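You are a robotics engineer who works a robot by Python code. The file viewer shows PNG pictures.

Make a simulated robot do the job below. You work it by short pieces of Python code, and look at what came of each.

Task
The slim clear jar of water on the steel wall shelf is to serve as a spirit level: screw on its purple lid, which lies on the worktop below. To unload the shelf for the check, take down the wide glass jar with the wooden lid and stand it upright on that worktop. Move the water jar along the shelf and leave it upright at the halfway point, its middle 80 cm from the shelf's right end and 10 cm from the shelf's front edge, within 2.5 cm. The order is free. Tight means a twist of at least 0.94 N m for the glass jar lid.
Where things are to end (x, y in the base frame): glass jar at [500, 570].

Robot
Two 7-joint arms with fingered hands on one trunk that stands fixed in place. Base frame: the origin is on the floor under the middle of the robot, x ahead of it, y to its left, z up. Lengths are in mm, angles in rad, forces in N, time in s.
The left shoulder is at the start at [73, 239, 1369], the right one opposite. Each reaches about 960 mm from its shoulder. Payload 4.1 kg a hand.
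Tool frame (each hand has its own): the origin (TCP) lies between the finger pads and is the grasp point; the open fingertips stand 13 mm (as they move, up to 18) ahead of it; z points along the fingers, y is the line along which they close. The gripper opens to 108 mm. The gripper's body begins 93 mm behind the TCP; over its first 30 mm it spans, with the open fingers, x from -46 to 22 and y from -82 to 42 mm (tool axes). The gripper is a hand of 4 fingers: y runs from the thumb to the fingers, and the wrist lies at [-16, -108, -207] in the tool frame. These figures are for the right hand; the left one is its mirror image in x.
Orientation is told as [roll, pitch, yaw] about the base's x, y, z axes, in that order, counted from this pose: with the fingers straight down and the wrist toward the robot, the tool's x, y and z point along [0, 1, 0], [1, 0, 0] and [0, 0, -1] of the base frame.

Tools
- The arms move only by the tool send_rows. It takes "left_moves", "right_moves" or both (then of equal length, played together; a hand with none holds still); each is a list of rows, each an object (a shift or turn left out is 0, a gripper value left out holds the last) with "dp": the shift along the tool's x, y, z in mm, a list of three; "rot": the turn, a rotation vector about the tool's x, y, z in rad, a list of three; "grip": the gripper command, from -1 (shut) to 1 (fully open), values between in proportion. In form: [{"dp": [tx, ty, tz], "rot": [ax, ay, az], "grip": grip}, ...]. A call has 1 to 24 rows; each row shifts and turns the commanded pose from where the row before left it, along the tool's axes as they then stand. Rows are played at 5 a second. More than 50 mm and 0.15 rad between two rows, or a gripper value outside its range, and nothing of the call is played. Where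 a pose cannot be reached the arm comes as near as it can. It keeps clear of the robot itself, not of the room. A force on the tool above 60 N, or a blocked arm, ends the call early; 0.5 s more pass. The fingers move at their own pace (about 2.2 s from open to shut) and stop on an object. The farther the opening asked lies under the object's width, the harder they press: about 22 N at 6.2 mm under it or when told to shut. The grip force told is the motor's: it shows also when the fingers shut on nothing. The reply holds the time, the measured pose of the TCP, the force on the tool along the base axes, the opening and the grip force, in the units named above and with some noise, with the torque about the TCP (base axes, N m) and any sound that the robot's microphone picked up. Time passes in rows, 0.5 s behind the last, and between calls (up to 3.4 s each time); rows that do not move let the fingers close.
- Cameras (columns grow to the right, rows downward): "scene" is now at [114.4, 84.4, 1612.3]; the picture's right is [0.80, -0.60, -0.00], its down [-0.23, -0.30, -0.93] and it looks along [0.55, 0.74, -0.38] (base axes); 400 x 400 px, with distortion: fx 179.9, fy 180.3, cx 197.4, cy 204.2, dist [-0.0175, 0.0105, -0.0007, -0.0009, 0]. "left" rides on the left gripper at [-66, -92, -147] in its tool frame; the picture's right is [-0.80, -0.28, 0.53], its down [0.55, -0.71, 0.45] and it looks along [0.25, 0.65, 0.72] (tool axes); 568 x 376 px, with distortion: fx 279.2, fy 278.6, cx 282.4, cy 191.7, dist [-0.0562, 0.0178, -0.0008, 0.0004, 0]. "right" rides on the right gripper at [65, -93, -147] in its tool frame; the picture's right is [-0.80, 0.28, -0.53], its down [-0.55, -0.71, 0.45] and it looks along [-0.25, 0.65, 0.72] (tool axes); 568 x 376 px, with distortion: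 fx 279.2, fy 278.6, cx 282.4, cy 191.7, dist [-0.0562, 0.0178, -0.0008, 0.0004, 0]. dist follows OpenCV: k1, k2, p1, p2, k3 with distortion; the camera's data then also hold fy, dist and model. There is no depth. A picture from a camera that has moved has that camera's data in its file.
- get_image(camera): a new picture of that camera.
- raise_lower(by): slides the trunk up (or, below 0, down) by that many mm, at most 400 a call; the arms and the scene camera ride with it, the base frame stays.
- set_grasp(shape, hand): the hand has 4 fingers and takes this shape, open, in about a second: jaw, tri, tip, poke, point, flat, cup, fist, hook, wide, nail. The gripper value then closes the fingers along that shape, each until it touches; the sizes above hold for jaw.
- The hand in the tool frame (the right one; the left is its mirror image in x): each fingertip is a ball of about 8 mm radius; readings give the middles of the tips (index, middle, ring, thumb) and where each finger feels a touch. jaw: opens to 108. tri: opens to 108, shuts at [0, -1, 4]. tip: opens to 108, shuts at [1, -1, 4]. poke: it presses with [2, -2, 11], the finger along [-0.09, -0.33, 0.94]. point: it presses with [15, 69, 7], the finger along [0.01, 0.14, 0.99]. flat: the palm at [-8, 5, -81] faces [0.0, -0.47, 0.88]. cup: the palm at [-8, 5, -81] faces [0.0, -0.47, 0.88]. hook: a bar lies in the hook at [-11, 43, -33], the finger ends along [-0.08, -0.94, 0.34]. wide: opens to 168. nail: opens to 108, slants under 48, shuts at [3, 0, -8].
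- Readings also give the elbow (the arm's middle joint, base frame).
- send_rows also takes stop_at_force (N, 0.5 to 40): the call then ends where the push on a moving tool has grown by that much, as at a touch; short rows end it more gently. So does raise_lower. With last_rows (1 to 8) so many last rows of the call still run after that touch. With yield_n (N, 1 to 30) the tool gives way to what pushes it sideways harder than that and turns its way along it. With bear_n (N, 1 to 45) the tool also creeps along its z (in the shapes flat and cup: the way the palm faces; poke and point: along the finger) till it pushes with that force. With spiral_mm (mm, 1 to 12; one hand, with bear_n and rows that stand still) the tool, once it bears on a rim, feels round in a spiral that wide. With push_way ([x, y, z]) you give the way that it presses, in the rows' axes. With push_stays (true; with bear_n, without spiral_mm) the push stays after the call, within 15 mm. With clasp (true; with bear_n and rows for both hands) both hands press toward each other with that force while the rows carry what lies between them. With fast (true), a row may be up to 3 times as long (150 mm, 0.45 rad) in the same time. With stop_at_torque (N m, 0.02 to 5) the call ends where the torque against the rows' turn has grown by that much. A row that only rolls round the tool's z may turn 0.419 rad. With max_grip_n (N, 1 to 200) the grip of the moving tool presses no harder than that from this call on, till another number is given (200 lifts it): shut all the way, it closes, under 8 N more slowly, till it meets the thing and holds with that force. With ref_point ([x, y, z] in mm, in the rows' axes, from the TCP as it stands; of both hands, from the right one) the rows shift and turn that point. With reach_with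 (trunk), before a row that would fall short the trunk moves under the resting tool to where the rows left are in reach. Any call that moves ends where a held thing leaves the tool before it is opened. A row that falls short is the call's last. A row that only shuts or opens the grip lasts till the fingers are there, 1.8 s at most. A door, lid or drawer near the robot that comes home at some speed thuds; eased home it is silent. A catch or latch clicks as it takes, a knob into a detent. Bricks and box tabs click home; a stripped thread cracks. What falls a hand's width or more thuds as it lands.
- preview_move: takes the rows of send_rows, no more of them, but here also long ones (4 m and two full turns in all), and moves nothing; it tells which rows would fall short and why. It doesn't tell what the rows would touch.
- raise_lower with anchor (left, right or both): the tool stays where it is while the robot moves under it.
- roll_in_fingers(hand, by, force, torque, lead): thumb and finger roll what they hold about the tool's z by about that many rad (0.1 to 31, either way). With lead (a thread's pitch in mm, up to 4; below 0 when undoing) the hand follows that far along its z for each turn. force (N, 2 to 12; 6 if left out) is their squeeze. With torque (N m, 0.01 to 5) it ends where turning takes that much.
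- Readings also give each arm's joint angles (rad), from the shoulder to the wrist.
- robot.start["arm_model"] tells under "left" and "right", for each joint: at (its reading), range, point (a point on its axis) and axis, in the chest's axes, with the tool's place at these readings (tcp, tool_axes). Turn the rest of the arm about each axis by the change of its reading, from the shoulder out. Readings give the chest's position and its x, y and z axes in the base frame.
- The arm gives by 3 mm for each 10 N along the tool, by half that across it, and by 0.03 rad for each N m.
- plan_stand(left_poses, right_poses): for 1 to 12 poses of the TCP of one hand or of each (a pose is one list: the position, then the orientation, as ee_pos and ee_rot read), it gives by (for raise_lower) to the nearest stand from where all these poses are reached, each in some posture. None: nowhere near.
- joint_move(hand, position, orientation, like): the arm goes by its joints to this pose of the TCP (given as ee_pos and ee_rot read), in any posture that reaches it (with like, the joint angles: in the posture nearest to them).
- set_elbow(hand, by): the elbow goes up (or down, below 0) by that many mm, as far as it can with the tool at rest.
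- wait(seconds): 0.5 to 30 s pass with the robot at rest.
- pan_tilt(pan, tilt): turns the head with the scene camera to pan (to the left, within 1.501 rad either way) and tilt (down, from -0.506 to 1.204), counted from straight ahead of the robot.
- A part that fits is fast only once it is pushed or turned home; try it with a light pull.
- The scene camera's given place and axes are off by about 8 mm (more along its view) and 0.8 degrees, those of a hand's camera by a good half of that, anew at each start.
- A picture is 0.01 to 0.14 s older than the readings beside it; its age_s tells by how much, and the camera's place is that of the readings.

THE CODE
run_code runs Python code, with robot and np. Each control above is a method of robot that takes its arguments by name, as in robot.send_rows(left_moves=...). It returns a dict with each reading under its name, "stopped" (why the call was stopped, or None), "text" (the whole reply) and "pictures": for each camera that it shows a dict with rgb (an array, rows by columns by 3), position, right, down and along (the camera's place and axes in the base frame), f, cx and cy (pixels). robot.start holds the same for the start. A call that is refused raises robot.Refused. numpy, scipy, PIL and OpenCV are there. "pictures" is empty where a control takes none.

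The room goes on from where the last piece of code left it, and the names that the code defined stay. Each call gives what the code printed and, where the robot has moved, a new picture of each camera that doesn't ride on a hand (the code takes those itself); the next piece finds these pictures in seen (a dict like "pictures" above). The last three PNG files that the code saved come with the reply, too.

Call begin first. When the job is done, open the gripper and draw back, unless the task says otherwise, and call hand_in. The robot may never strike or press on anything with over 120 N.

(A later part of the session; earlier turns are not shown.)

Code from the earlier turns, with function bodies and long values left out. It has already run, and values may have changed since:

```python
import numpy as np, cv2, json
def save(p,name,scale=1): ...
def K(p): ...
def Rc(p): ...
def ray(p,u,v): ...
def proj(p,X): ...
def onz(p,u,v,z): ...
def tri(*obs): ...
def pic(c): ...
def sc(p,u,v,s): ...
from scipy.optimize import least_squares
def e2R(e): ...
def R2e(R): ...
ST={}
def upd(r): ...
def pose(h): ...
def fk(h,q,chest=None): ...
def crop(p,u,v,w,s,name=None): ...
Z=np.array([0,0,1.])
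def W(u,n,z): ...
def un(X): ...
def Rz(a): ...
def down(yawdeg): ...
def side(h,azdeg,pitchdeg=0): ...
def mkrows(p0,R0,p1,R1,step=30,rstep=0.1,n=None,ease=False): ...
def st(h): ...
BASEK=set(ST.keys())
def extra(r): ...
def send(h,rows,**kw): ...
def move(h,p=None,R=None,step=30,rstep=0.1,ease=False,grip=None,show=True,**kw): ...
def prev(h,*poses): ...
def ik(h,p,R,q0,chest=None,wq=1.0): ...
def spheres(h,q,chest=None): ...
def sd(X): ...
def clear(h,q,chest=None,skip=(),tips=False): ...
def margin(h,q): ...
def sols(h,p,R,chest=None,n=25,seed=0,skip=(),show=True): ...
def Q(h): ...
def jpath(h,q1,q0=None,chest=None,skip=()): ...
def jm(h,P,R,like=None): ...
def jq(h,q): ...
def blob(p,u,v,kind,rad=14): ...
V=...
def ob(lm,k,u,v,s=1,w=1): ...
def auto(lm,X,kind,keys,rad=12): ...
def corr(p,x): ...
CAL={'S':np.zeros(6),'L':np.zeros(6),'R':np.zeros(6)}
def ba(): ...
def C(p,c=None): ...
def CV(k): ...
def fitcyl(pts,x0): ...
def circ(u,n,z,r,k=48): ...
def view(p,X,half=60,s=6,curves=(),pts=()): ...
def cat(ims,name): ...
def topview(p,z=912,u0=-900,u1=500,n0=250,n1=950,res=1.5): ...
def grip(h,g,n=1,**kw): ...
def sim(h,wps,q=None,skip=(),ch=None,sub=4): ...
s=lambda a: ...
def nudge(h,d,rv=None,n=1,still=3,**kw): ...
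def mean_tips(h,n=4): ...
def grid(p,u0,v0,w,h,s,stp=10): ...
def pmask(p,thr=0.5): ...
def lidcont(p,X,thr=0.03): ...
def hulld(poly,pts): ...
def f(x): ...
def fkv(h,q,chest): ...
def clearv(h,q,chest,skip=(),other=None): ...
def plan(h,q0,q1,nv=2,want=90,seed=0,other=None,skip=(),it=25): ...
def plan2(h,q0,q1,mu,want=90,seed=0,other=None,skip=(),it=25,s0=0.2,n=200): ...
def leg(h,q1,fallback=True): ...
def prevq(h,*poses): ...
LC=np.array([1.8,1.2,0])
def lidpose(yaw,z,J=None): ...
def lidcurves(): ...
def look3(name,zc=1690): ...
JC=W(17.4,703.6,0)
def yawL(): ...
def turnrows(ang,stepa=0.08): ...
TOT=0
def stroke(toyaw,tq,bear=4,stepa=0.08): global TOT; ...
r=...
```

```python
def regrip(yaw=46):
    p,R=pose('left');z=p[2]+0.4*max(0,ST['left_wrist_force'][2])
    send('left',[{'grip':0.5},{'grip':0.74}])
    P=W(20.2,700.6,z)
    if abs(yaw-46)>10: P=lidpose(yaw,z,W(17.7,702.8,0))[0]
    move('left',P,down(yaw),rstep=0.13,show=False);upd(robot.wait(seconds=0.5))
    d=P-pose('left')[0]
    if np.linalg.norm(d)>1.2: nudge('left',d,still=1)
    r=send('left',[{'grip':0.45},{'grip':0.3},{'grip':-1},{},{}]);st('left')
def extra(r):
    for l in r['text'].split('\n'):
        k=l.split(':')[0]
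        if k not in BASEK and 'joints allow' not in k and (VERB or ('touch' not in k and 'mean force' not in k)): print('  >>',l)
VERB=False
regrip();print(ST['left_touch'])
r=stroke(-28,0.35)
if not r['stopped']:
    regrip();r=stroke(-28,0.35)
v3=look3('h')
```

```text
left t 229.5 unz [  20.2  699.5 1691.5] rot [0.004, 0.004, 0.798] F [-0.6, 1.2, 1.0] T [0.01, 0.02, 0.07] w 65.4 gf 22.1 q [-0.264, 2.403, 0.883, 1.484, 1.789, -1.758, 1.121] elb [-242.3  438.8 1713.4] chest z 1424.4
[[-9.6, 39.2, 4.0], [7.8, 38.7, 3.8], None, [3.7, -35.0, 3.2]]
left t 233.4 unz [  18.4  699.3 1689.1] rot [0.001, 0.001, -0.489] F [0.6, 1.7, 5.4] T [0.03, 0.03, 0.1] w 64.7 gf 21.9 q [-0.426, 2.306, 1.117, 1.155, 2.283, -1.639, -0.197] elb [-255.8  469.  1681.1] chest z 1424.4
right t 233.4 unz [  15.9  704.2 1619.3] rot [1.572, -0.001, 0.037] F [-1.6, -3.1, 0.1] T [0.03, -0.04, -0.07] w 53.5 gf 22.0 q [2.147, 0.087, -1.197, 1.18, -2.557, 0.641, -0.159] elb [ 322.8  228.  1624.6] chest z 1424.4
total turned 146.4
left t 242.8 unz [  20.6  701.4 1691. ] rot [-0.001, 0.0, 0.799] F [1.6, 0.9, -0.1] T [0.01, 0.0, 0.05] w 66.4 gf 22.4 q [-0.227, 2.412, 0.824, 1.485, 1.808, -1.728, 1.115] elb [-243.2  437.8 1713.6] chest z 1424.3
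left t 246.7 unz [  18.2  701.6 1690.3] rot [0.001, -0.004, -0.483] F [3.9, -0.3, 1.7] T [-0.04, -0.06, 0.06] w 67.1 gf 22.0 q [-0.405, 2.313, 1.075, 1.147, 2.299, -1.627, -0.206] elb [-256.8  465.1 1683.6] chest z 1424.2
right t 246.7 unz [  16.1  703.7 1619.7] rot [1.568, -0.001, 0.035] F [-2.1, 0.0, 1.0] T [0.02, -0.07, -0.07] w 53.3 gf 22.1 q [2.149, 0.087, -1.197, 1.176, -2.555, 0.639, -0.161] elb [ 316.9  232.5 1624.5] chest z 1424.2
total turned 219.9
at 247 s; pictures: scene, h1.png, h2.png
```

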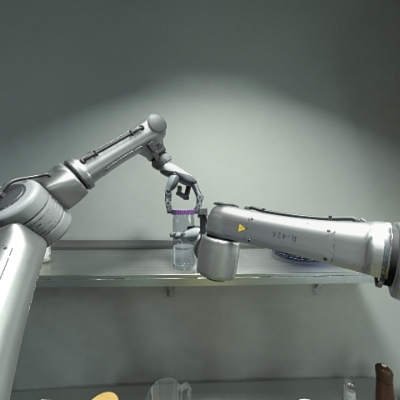

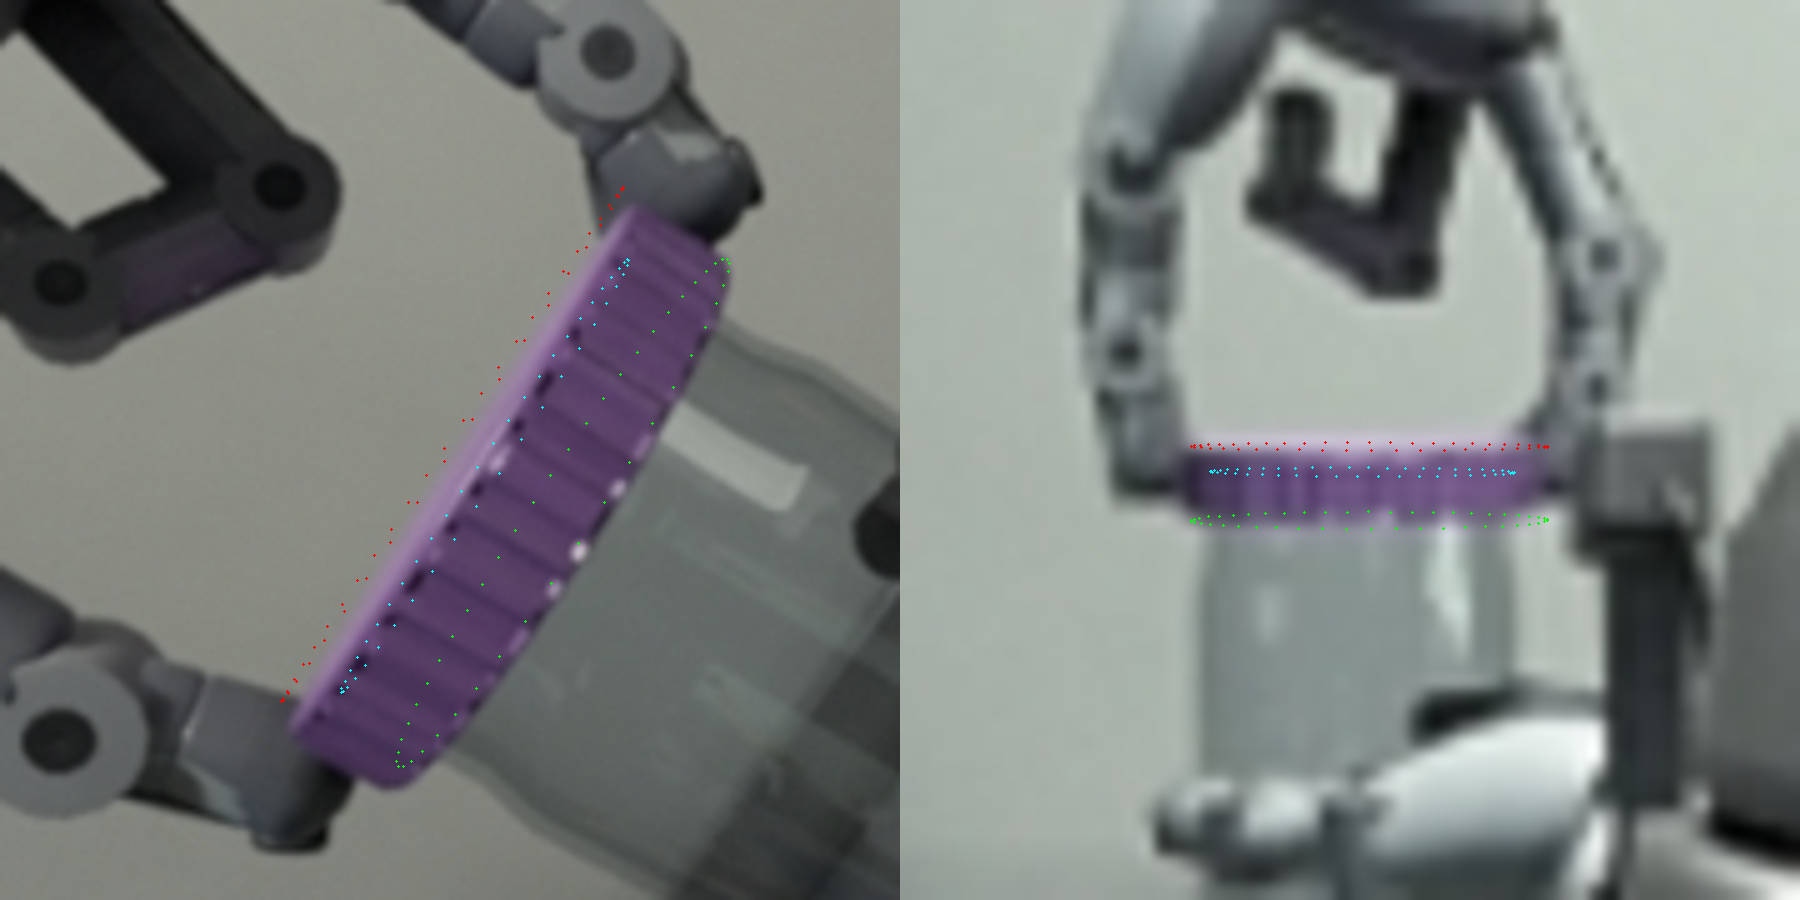

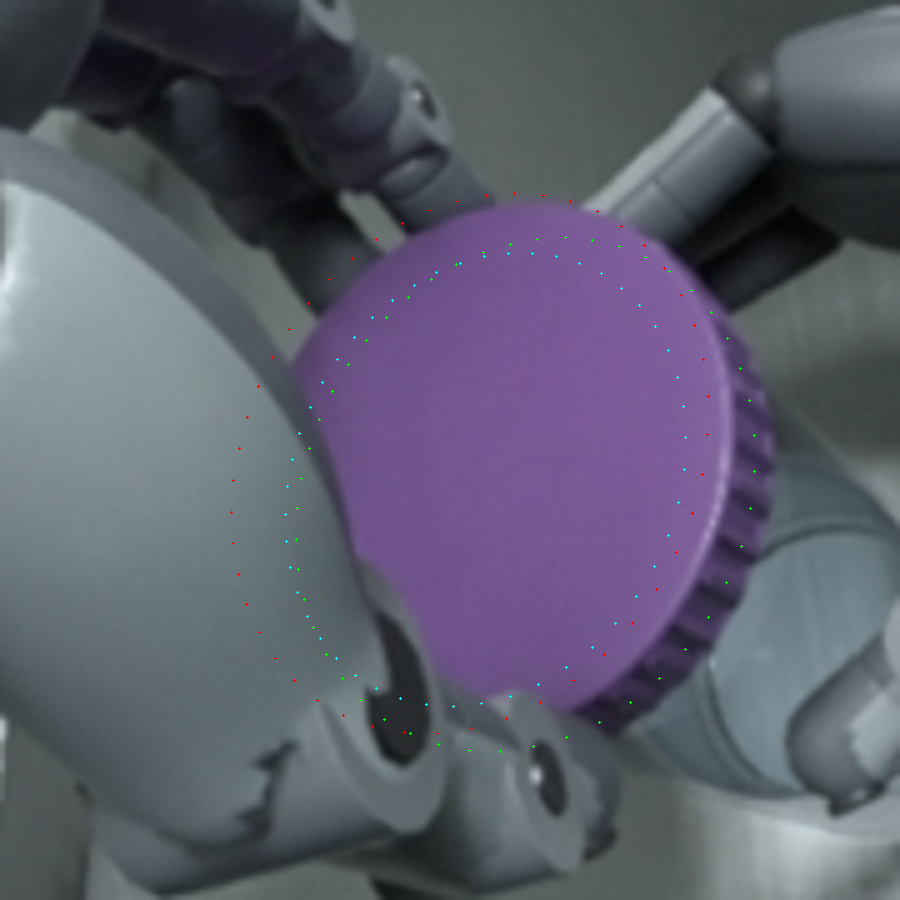

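```python
LC=np.array([0.8,1.0,0])
def regrip(z,yaw=46):
    send('left',[{'grip':0.5},{'grip':0.74}])
    P=lidpose(yaw,z,W(19.2,703.0,0))[0]
    move('left',P,down(yaw),rstep=0.13,show=False);upd(robot.wait(seconds=0.5))
    d=P-pose('left')[0]
    if np.linalg.norm(d)>1.2: nudge('left',d,still=1)
    r=send('left',[{'grip':0.45},{'grip':0.3},{'grip':-1},{},{}]);st('left');print(ST['left_touch'])
regrip(1687)
r=stroke(-28,0.35,bear=3,stepa=0.06)
if not r['stopped']:
    regrip(1686.3);r=stroke(-28,0.35,bear=3,stepa=0.06)
v3=look3('h')
```

```text
left t 254.2 unz [  20.4  701.6 1688.8] rot [-0.007, -0.002, 0.797] F [-0.7, 0.6, -0.3] T [-0.05, -0.01, -0.03] w 68.4 gf 21.5 q [-0.197, 2.417, 0.777, 1.503, 1.826, -1.698, 1.124] elb [-245.9  434.  1714.8] chest z 1423.0
[[-7.1, 37.5, 5.6], [9.3, 37.3, 4.2], None, [4.4, -37.2, 3.0]]
  >> stopped in row 11 (left hand): the torque grew by the amount asked; the commanded pose is now the measured one
STOPPED stopped in row 11 (left hand): the torque grew by the amount asked; the commanded pose is now the measured one
left t 256.9 unz [  20.5  701.2 1686.8] rot [-0.007, -0.003, 0.234] F [-0.3, -1.7, 1.1] T [0.0, 0.02, 0.13] w 65.5 gf 21.6 q [-0.211, 2.3, 0.881, 1.459, 1.951, -1.566, 0.588] elb [-274.6  447.9 1686.6] chest z 1423.0
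right t 256.9 unz [  16.   705.3 1619.8] rot [1.569, 0.002, 0.021] F [0.1, 1.4, 0.0] T [-0.01, 0.04, -0.17] w 52.5 gf 21.9 q [2.154, 0.08, -1.197, 1.173, -2.55, 0.654, -0.157] elb [ 317.1  231.  1625.1] chest z 1423.0
total turned 252.2
at 257 s; pictures: scene, h1.png, h2.png
```

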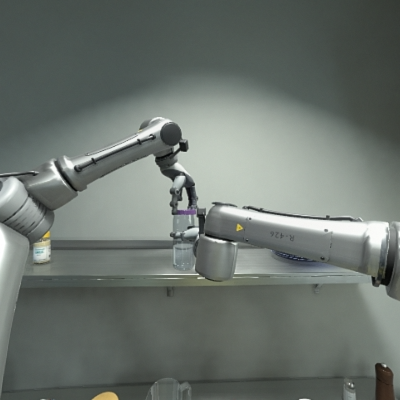

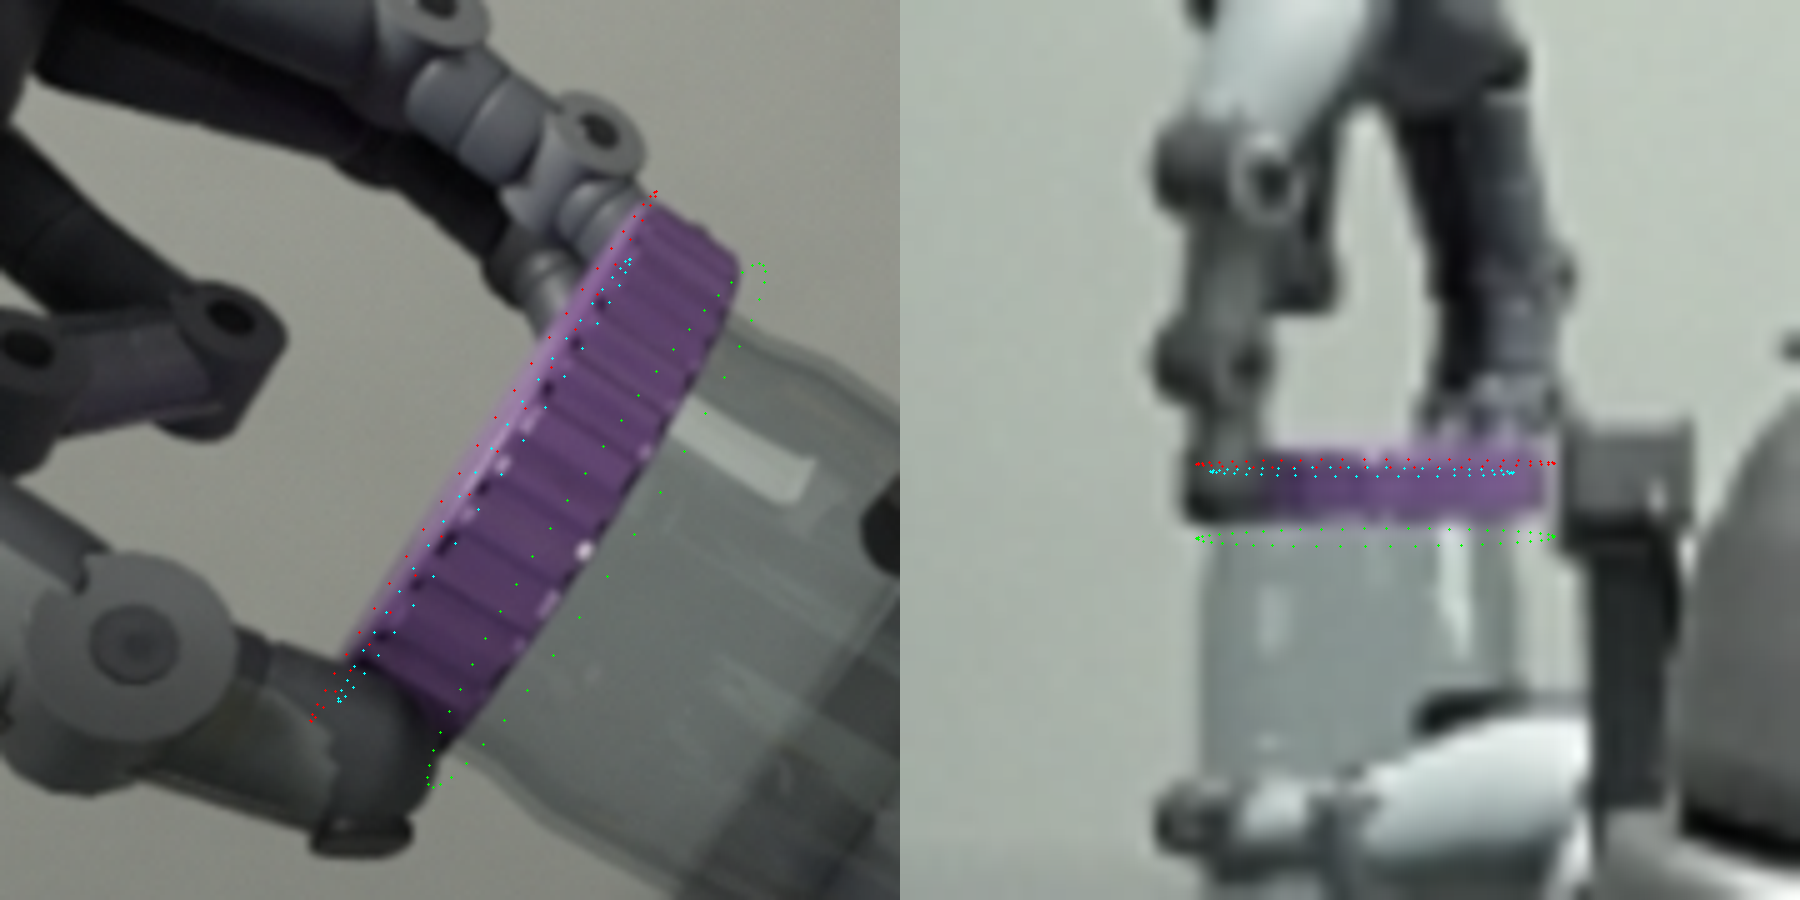

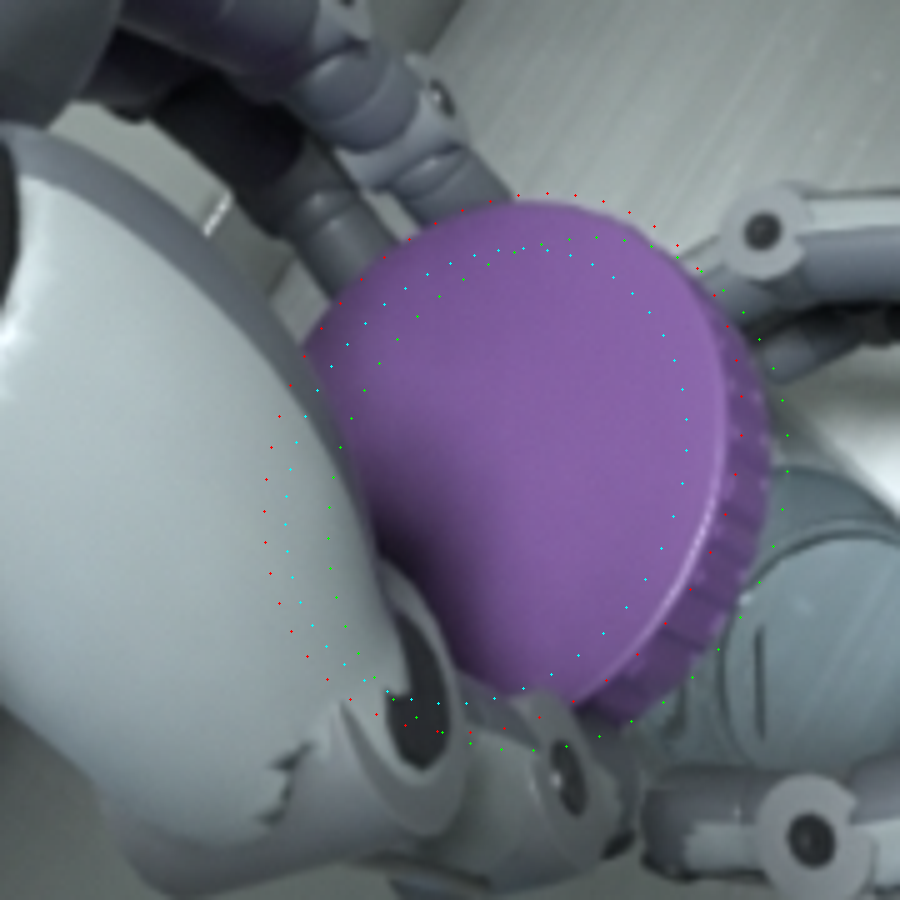

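```python
def tstep(a):
    r=send('left',turnrows(a,0.02)+[{}]*2)
    print('yawL %.1f yawR %.3f  TL %s TR %s FL %s FR %s  wL %.1f wR %.1f'%(yawL(),ST['right_ee_rot'][2],ST['left_ft_torque'],ST['right_ft_torque'],ST['left_wrist_force'],ST['right_wrist_force'],ST['left_gripper_width'],ST['right_gripper_width']))
    return r
for i in range(12):
    r=tstep(0.03)
    if r['stopped'] or ST['left_ft_torque'][2]>0.8: break
print(ST['left_touch'],ST['right_touch'])
v4=look3('h')
```

```text
yawL 11.8 yawR 0.018  TL [0.0, 0.05, 0.31] TR [0.0, 0.0, -0.32] FL [-0.7, -0.7, 0.5] FR [1.3, 1.9, 0.2]  wL 65.5 wR 52.9
yawL 10.4 yawR 0.017  TL [-0.03, 0.11, 0.44] TR [0.03, 0.0, -0.43] FL [-0.2, -2.4, 0.1] FR [1.0, 2.3, -0.6]  wL 65.5 wR 53.1
yawL 9.0 yawR 0.013  TL [-0.01, -0.04, 0.47] TR [0.04, 0.02, -0.47] FL [0.6, -1.2, 0.7] FR [-0.6, 2.2, -0.6]  wL 65.4 wR 53.0
yawL 7.0 yawR 0.011  TL [0.01, -0.04, 0.55] TR [0.05, 0.01, -0.58] FL [0.9, -1.1, 0.7] FR [0.3, 2.2, 0.7]  wL 64.7 wR 52.9
yawL 5.7 yawR 0.009  TL [0.01, -0.08, 0.6] TR [0.0, 0.04, -0.58] FL [-0.5, -2.0, 0.0] FR [0.3, 2.9, -0.1]  wL 64.3 wR 52.1
yawL 4.0 yawR 0.010  TL [-0.03, 0.04, 0.65] TR [0.02, -0.01, -0.65] FL [-1.1, -2.7, 0.3] FR [0.4, 4.0, 0.7]  wL 63.9 wR 52.1
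yawL 2.3 yawR 0.009  TL [0.02, 0.02, 0.67] TR [0.01, 0.0, -0.69] FL [-0.4, -3.0, -0.3] FR [-0.3, 3.2, 0.5]  wL 64.0 wR 52.4
yawL 0.7 yawR 0.009  TL [-0.02, -0.05, 0.74] TR [0.01, -0.02, -0.7] FL [0.5, -2.6, -0.7] FR [-0.7, 3.2, -0.4]  wL 64.3 wR 51.7
yawL -0.9 yawR 0.005  TL [-0.02, 0.04, 0.72] TR [0.01, 0.01, -0.76] FL [1.1, -2.6, 0.1] FR [-1.4, 2.6, -0.3]  wL 64.2 wR 51.9
yawL -2.9 yawR 0.003  TL [-0.03, 0.03, 0.87] TR [0.0, 0.02, -0.81] FL [-0.2, -2.4, -0.4] FR [0.1, 3.9, 0.2]  wL 63.8 wR 51.8
[[-7.7, 37.0, 4.3], [8.6, 36.5, 3.7], None, [5.0, -37.5, 2.8]] [[9.7, 31.3, 3.2], [-8.9, 30.6, 3.3], [-27.3, 31.9, -1.3], [-2.5, -32.7, -3.7]]
at 270 s; pictures: scene, h1.png, h2.png
```

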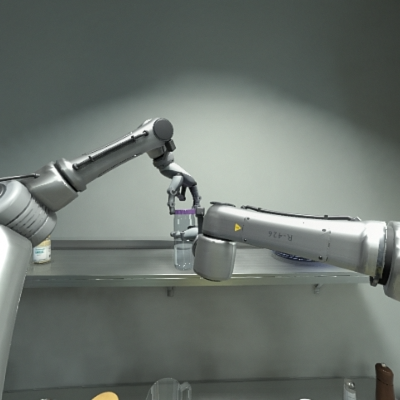

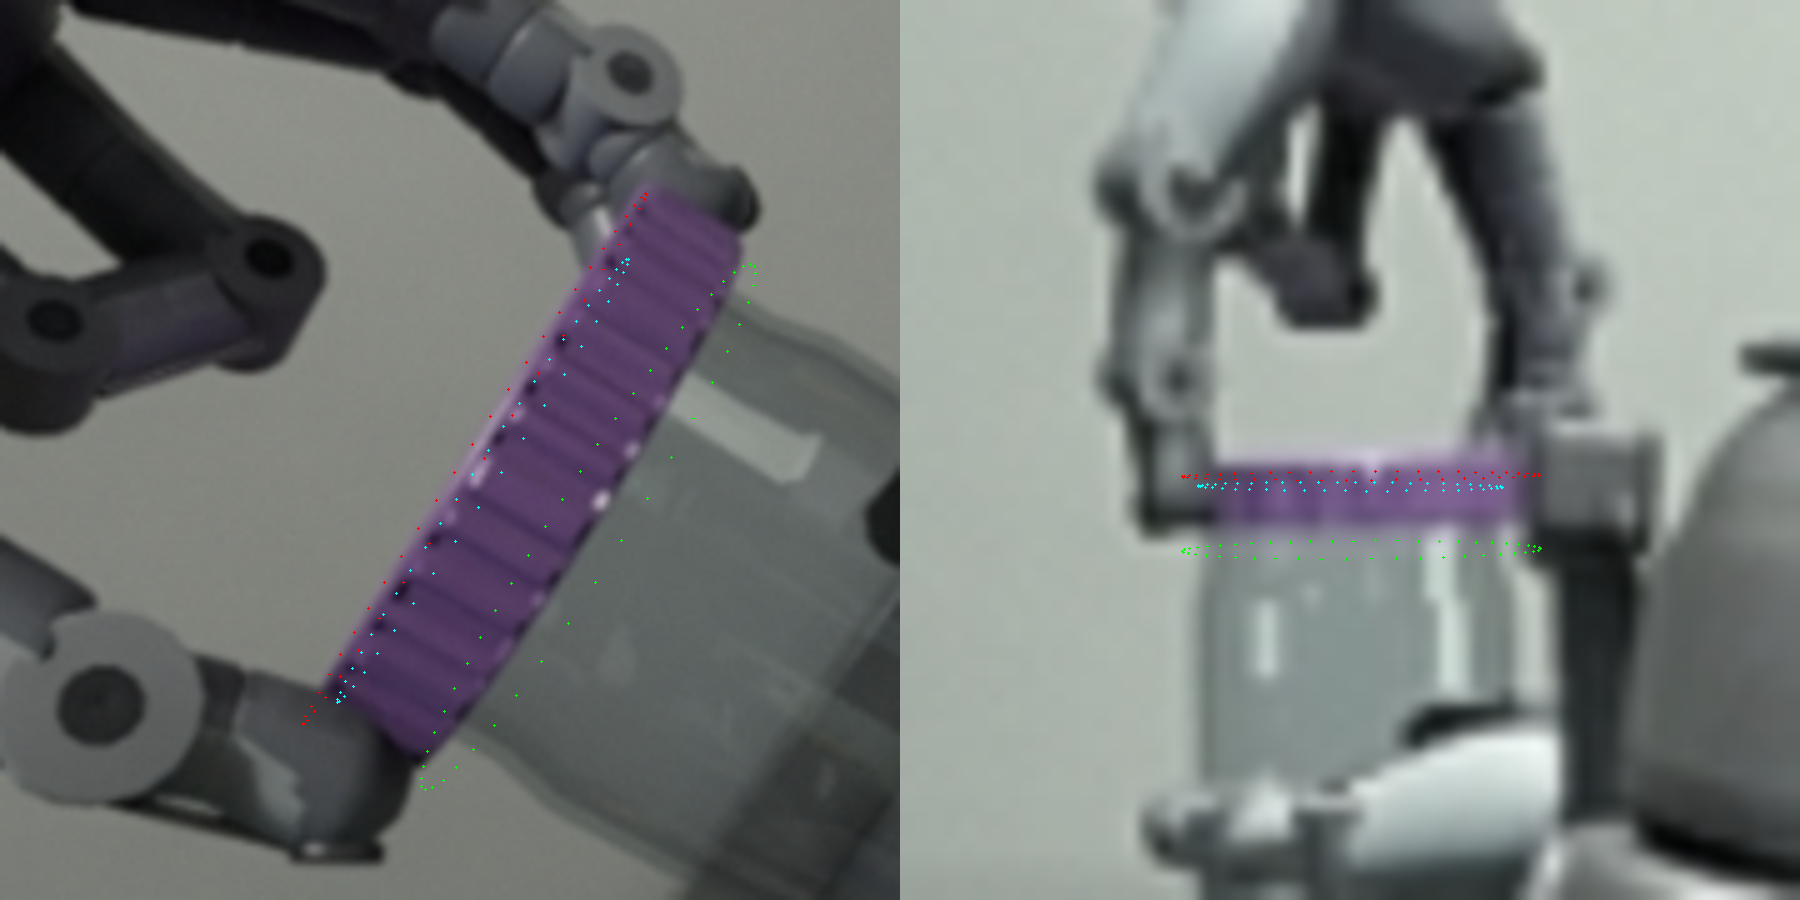

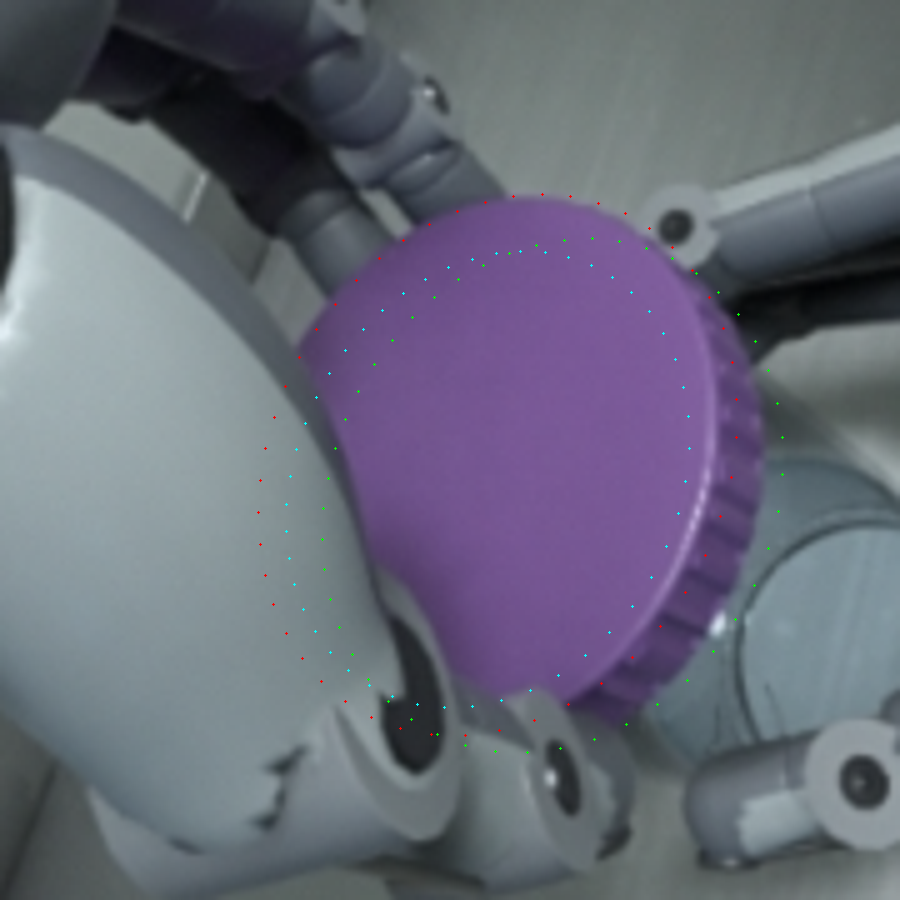

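```python
hist=[]
for i in range(11):
    r=tstep(0.03);t=(ST['left_ft_torque'][2]-ST['right_ft_torque'][2])/2;hist.append(t)
    if r['stopped'] or t>1.14 or yawL()<-27: break
    if len(hist)>3 and hist[-1]<max(hist)-0.1: print('drop');break
T=[]
for i in range(3):
    upd(robot.wait(seconds=0.5));T.append([ST['left_ft_torque'][2],ST['right_ft_torque'][2]])
print(np.mean(T,0),ST['left_touch'],ST['right_touch']);st('left');st('right')
v4=look3('h')
```

```text
yawL -4.5 yawR 0.007  TL [-0.04, -0.02, 0.52] TR [-0.03, 0.0, -0.46] FL [-0.7, -4.3, 2.8] FR [-0.1, 3.9, 0.4]  wL 63.8 wR 51.3
yawL -6.6 yawR 0.019  TL [-0.02, -0.05, 0.33] TR [0.02, 0.02, -0.33] FL [0.6, -5.9, 2.6] FR [-1.2, 6.5, 0.7]  wL 64.4 wR 51.2
yawL -8.5 yawR 0.019  TL [-0.05, -0.04, 0.36] TR [0.01, 0.05, -0.38] FL [0.2, -4.5, 1.5] FR [-0.8, 5.9, 0.9]  wL 64.5 wR 50.5
yawL -10.0 yawR 0.019  TL [-0.07, -0.1, 0.46] TR [0.0, 0.02, -0.46] FL [0.9, -4.8, 2.4] FR [-0.7, 6.5, 0.2]  wL 64.6 wR 50.3
yawL -12.0 yawR 0.017  TL [-0.11, -0.07, 0.4] TR [-0.01, 0.12, -0.42] FL [1.5, -5.3, 1.9] FR [-1.0, 6.1, 1.3]  wL 64.8 wR 49.8
yawL -13.6 yawR 0.014  TL [-0.15, -0.11, 0.49] TR [-0.03, 0.11, -0.51] FL [0.8, -4.8, 0.8] FR [-1.5, 6.0, 0.2]  wL 64.8 wR 49.8
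yawL -15.2 yawR 0.014  TL [-0.15, -0.14, 0.5] TR [-0.04, 0.09, -0.49] FL [1.8, -4.9, 1.3] FR [-1.1, 5.8, 0.6]  wL 64.8 wR 49.3
yawL -17.6 yawR 0.020  TL [-0.18, -0.29, 0.3] TR [0.01, 0.16, -0.29] FL [1.3, -6.8, 1.0] FR [-2.2, 7.2, 0.3]  wL 64.8 wR 47.7
drop
[ 0.32  -0.293] [[-7.9, 38.2, 5.2], [7.9, 37.3, 4.6], None, [4.9, -36.7, 3.7]] [[9.9, 30.0, -1.1], [-8.1, 27.4, -0.8], [-26.2, 29.6, -5.8], [-2.6, -29.1, -7.6]]
left t 281.9 unz [  21.8  701.  1688.5] rot [-0.006, -0.015, -0.307] F [1.7, -5.8, 1.9] T [-0.25, -0.23, 0.34] w 64.8 gf 21.5 q [-0.325, 2.29, 0.998, 1.264, 2.217, -1.553, 0.0] elb [-266.3  459.8 1681.6] chest z 1423.8
right t 281.9 unz [  12.   706.8 1620.1] rot [1.568, 0.006, 0.02] F [-1.3, 6.3, 0.4] T [0.0, 0.12, -0.29] w 47.6 gf 22.1 q [2.155, 0.077, -1.196, 1.168, -2.546, 0.654, -0.159] elb [ 316.6  232.7 1625.2] chest z 1423.8
at 282 s; pictures: scene, h1.png, h2.png
```

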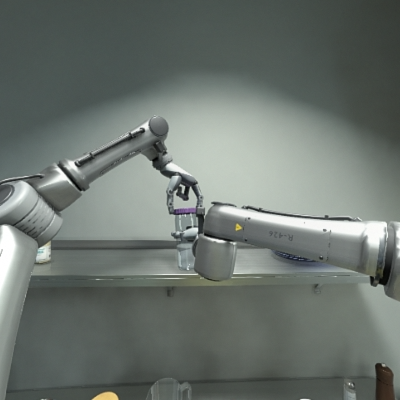

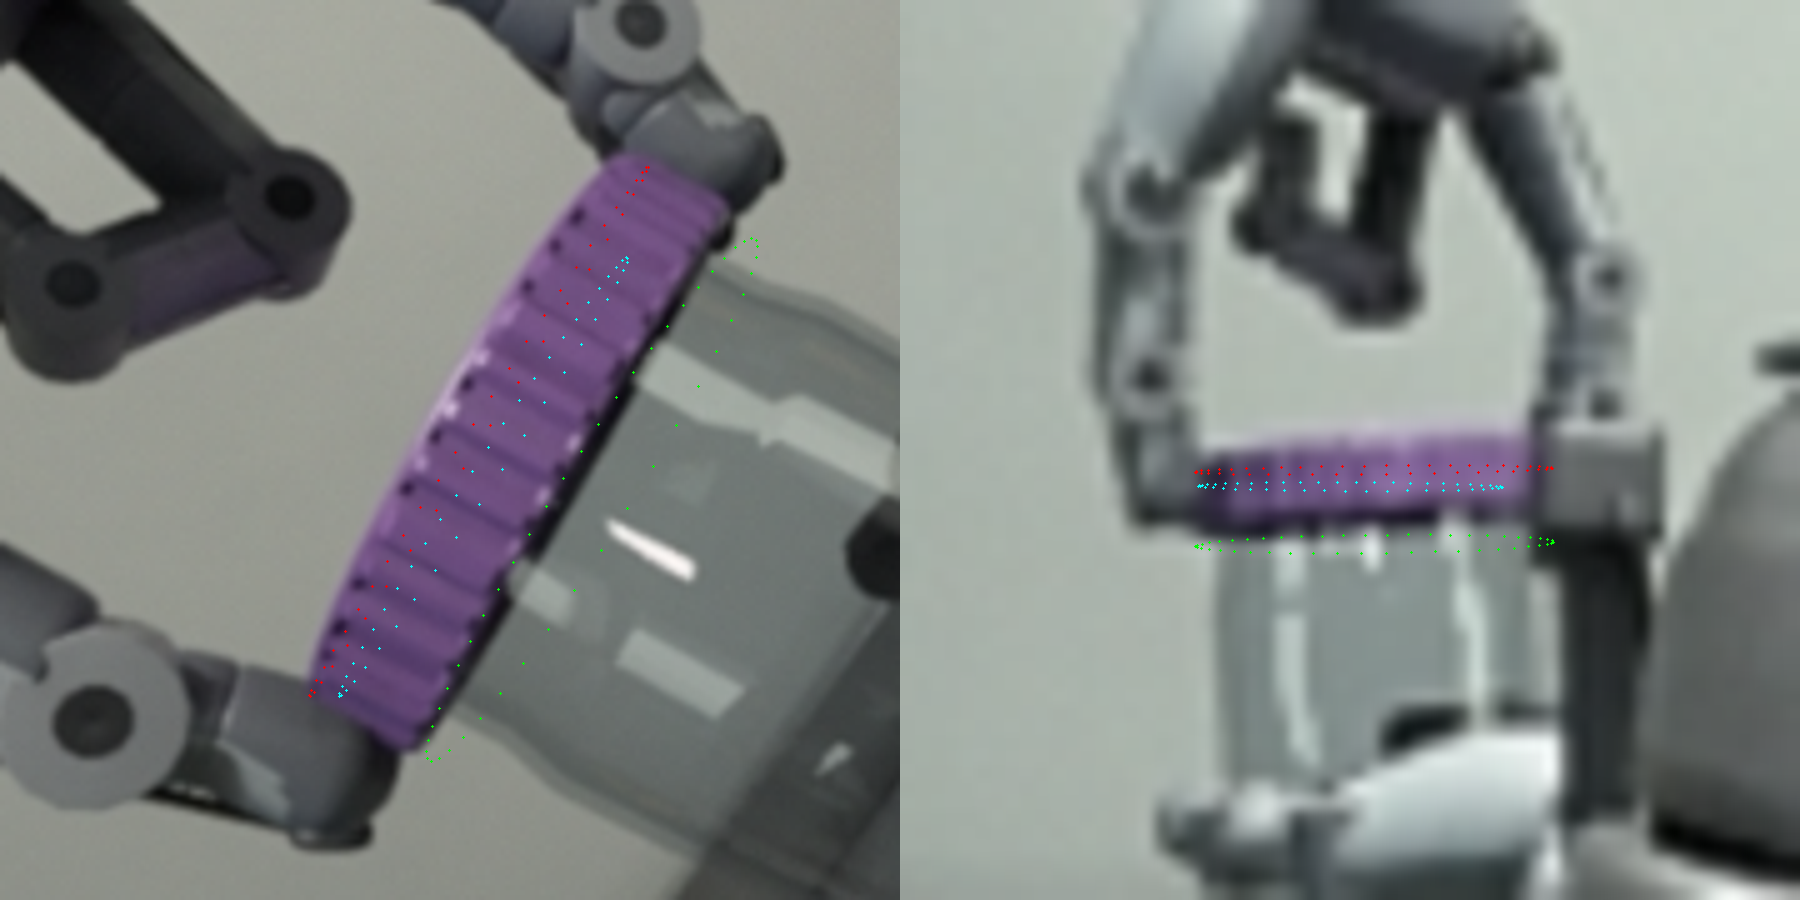

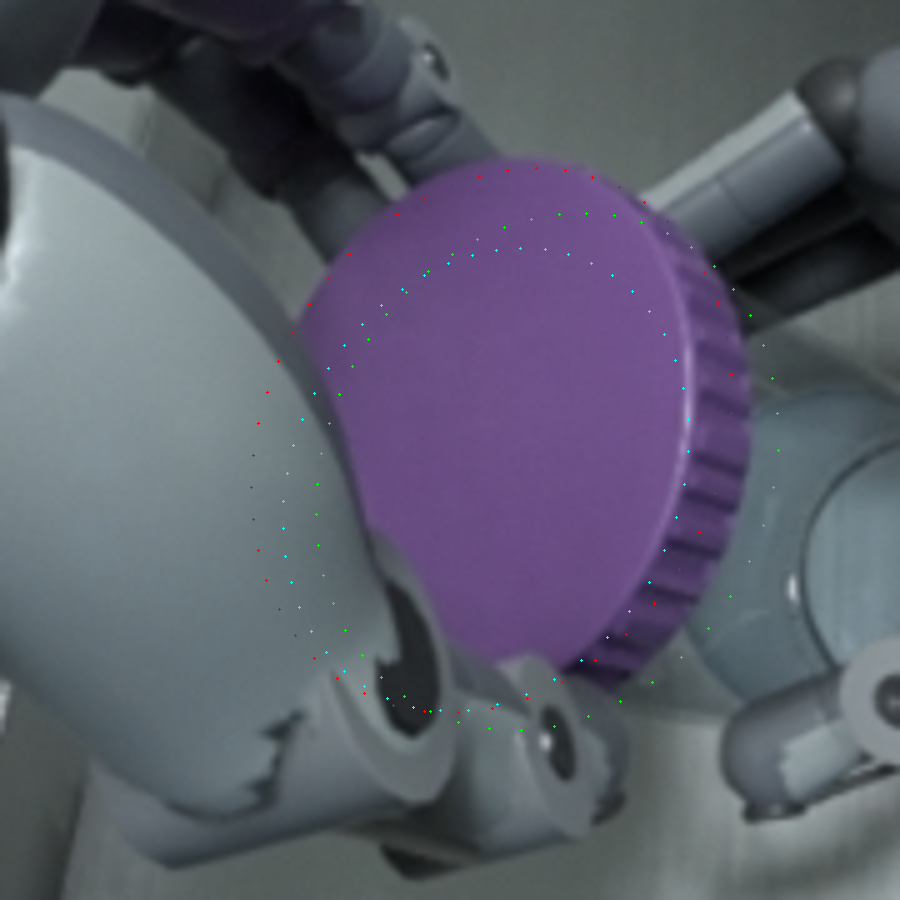

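```python
for i in range(5):
    if ST['left_ft_torque'][2]<0.08: break
    tstep(-0.015)
Ra_=pic('right');Sa_=pic('scene');La_=pic('left');V.update(RA=Ra_,SA=Sa_,LA=La_)
save(Ra_,'r.png',2);save(La_,'l.png',2);grid(Sa_,160,195,50,85,10).save('s.png')
```

```text
yawL -16.9 yawR 0.026  TL [-0.22, -0.25, 0.18] TR [-0.02, 0.17, -0.2] FL [1.9, -6.3, 1.6] FR [-2.6, 6.2, -0.2]  wL 64.9 wR 48.4
yawL -16.3 yawR 0.029  TL [-0.2, -0.23, 0.08] TR [0.01, 0.14, -0.12] FL [1.1, -5.5, 0.4] FR [-1.6, 5.8, 0.7]  wL 64.9 wR 48.1
yawL -15.5 yawR 0.031  TL [-0.23, -0.34, 0.03] TR [0.01, 0.17, -0.07] FL [1.9, -5.4, 1.4] FR [-1.8, 5.7, 1.3]  wL 64.8 wR 48.2
at 285 s; pictures: scene, r.png, l.png, s.png
```

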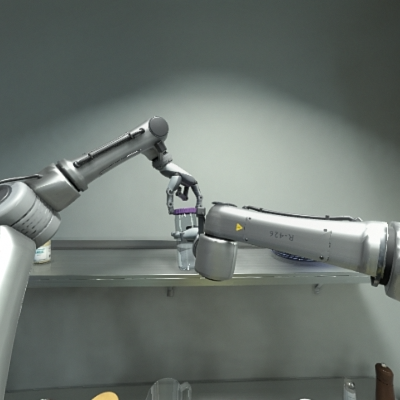

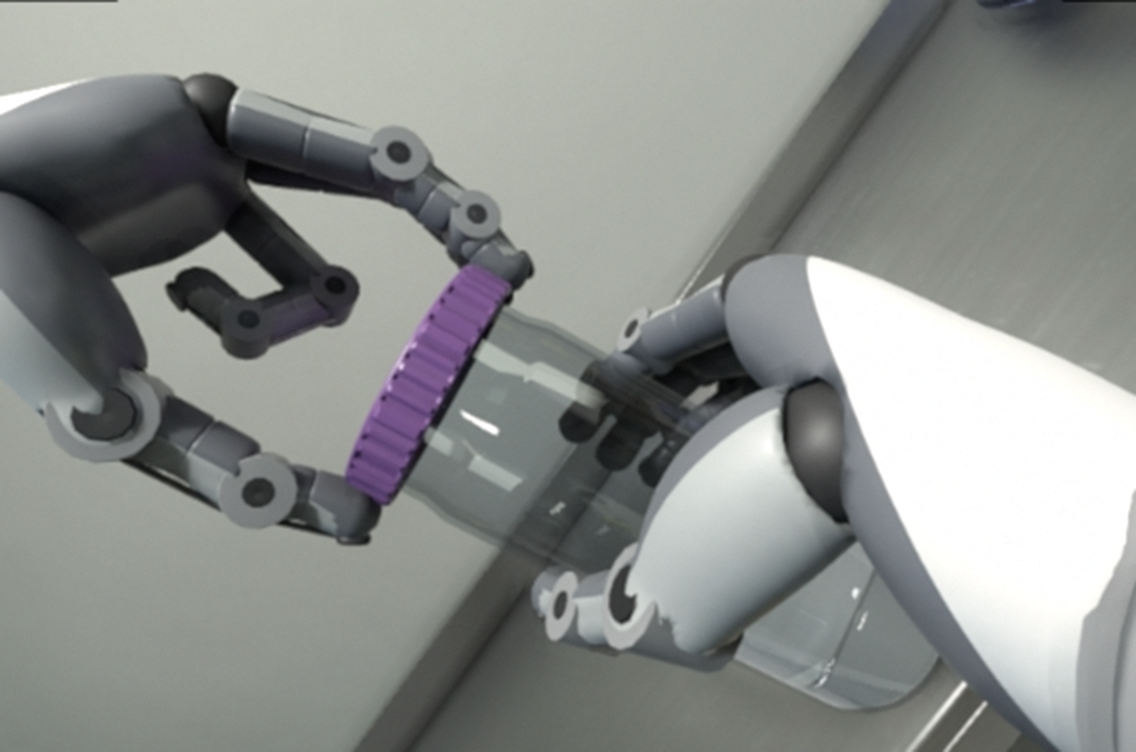

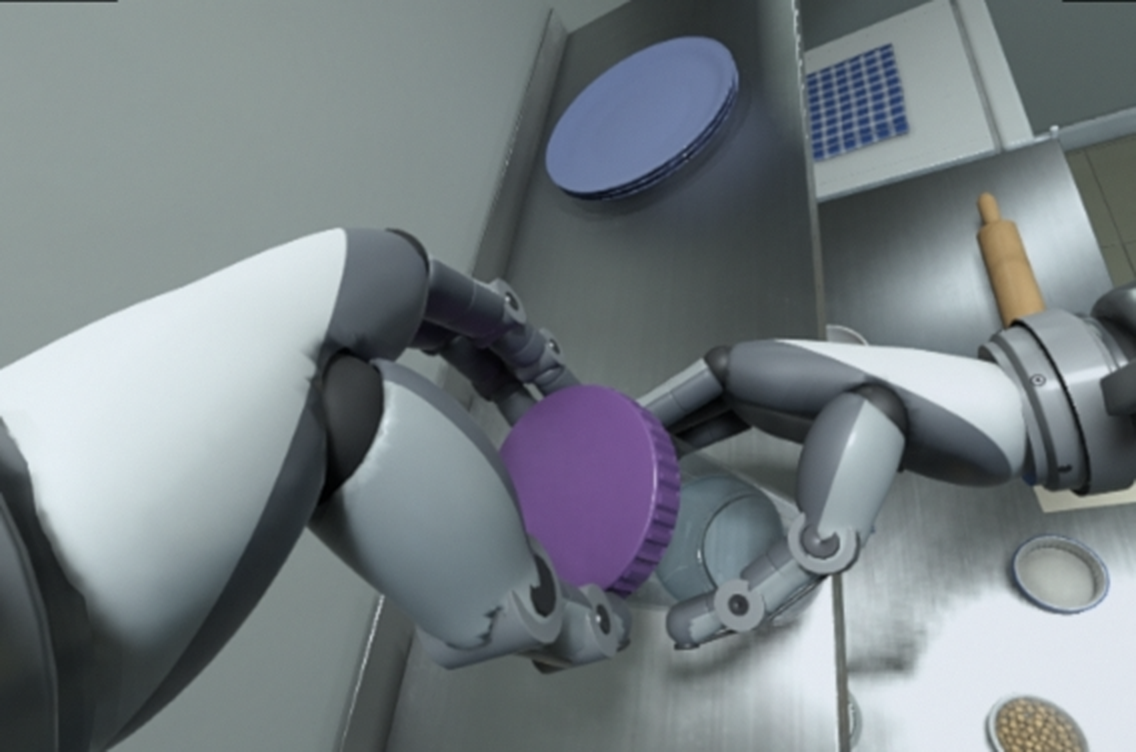

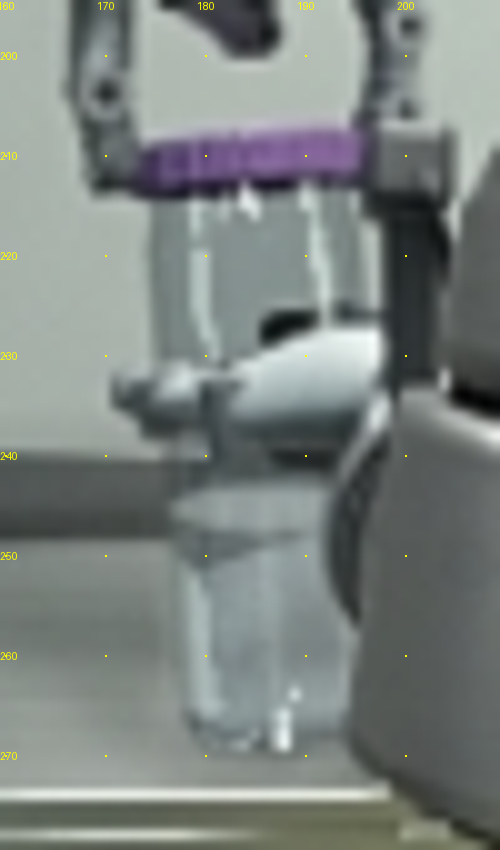

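```python
def fitaxis(pts,x0,r=33):
    rs=[ray(*q) for q in pts]
    def f(x):
        A=W(x[0],x[1],1683);B=W(x[2],x[3],1513);a=(A-B)/np.linalg.norm(A-B);out=[]
        for o,d in rs:
            c=np.cross(a,d);out.append(abs((A-o)@c)/np.linalg.norm(c)-r)
        return out
    s=least_squares(f,x0);print(s.x,s.fun);return s.x
def circ3(c,a,r,k=48):
    e1=np.cross(a,[1,0,0.]);e1/=np.linalg.norm(e1);e2=np.cross(a,e1);t=np.linspace(0,2*np.pi,k+1)[:,None]
    return c+r*(np.cos(t)*e1+np.sin(t)*e2)
ax=fitaxis([sc(CV('RA'),740,664,2),sc(CV('RA'),810,697,2),sc(CV('RA'),580,338,2),sc(CV('RA'),470,532,2),sc(CV('RA'),690,405,2),(CV('SA'),177.2,262),(CV('SA'),174.8,225),(CV('SA'),195.8,221),sc(CV('LA'),760,479,2)],[20,703,30,685])
A=W(ax[0],ax[1],1683);B=W(ax[2],ax[3],1513);a=(A-B)/np.linalg.norm(A-B);print('tilt',np.degrees(np.arccos(a[2])),un(a*100))
cw=[circ3(A+7*a,a,37),circ3(A-7*a,a,37),circ3(B,a,33),np.array([W(u,650,1509) for u in range(-100,150,5)])]
cat([view(CV('RA'),W(20,700,1620),170,3,cw),view(CV('LA'),W(20,700,1620),110,4,cw)],'a.png')
```

```text
[ 21.369 701.19   38.167 678.612] [-0.876 -1.102  1.372 -0.533  0.089  2.525  0.872 -1.551  1.383]
tilt 9.399242432320852 [-9.7 13.1 98.7]
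at 285 s; pictures: a.png
```

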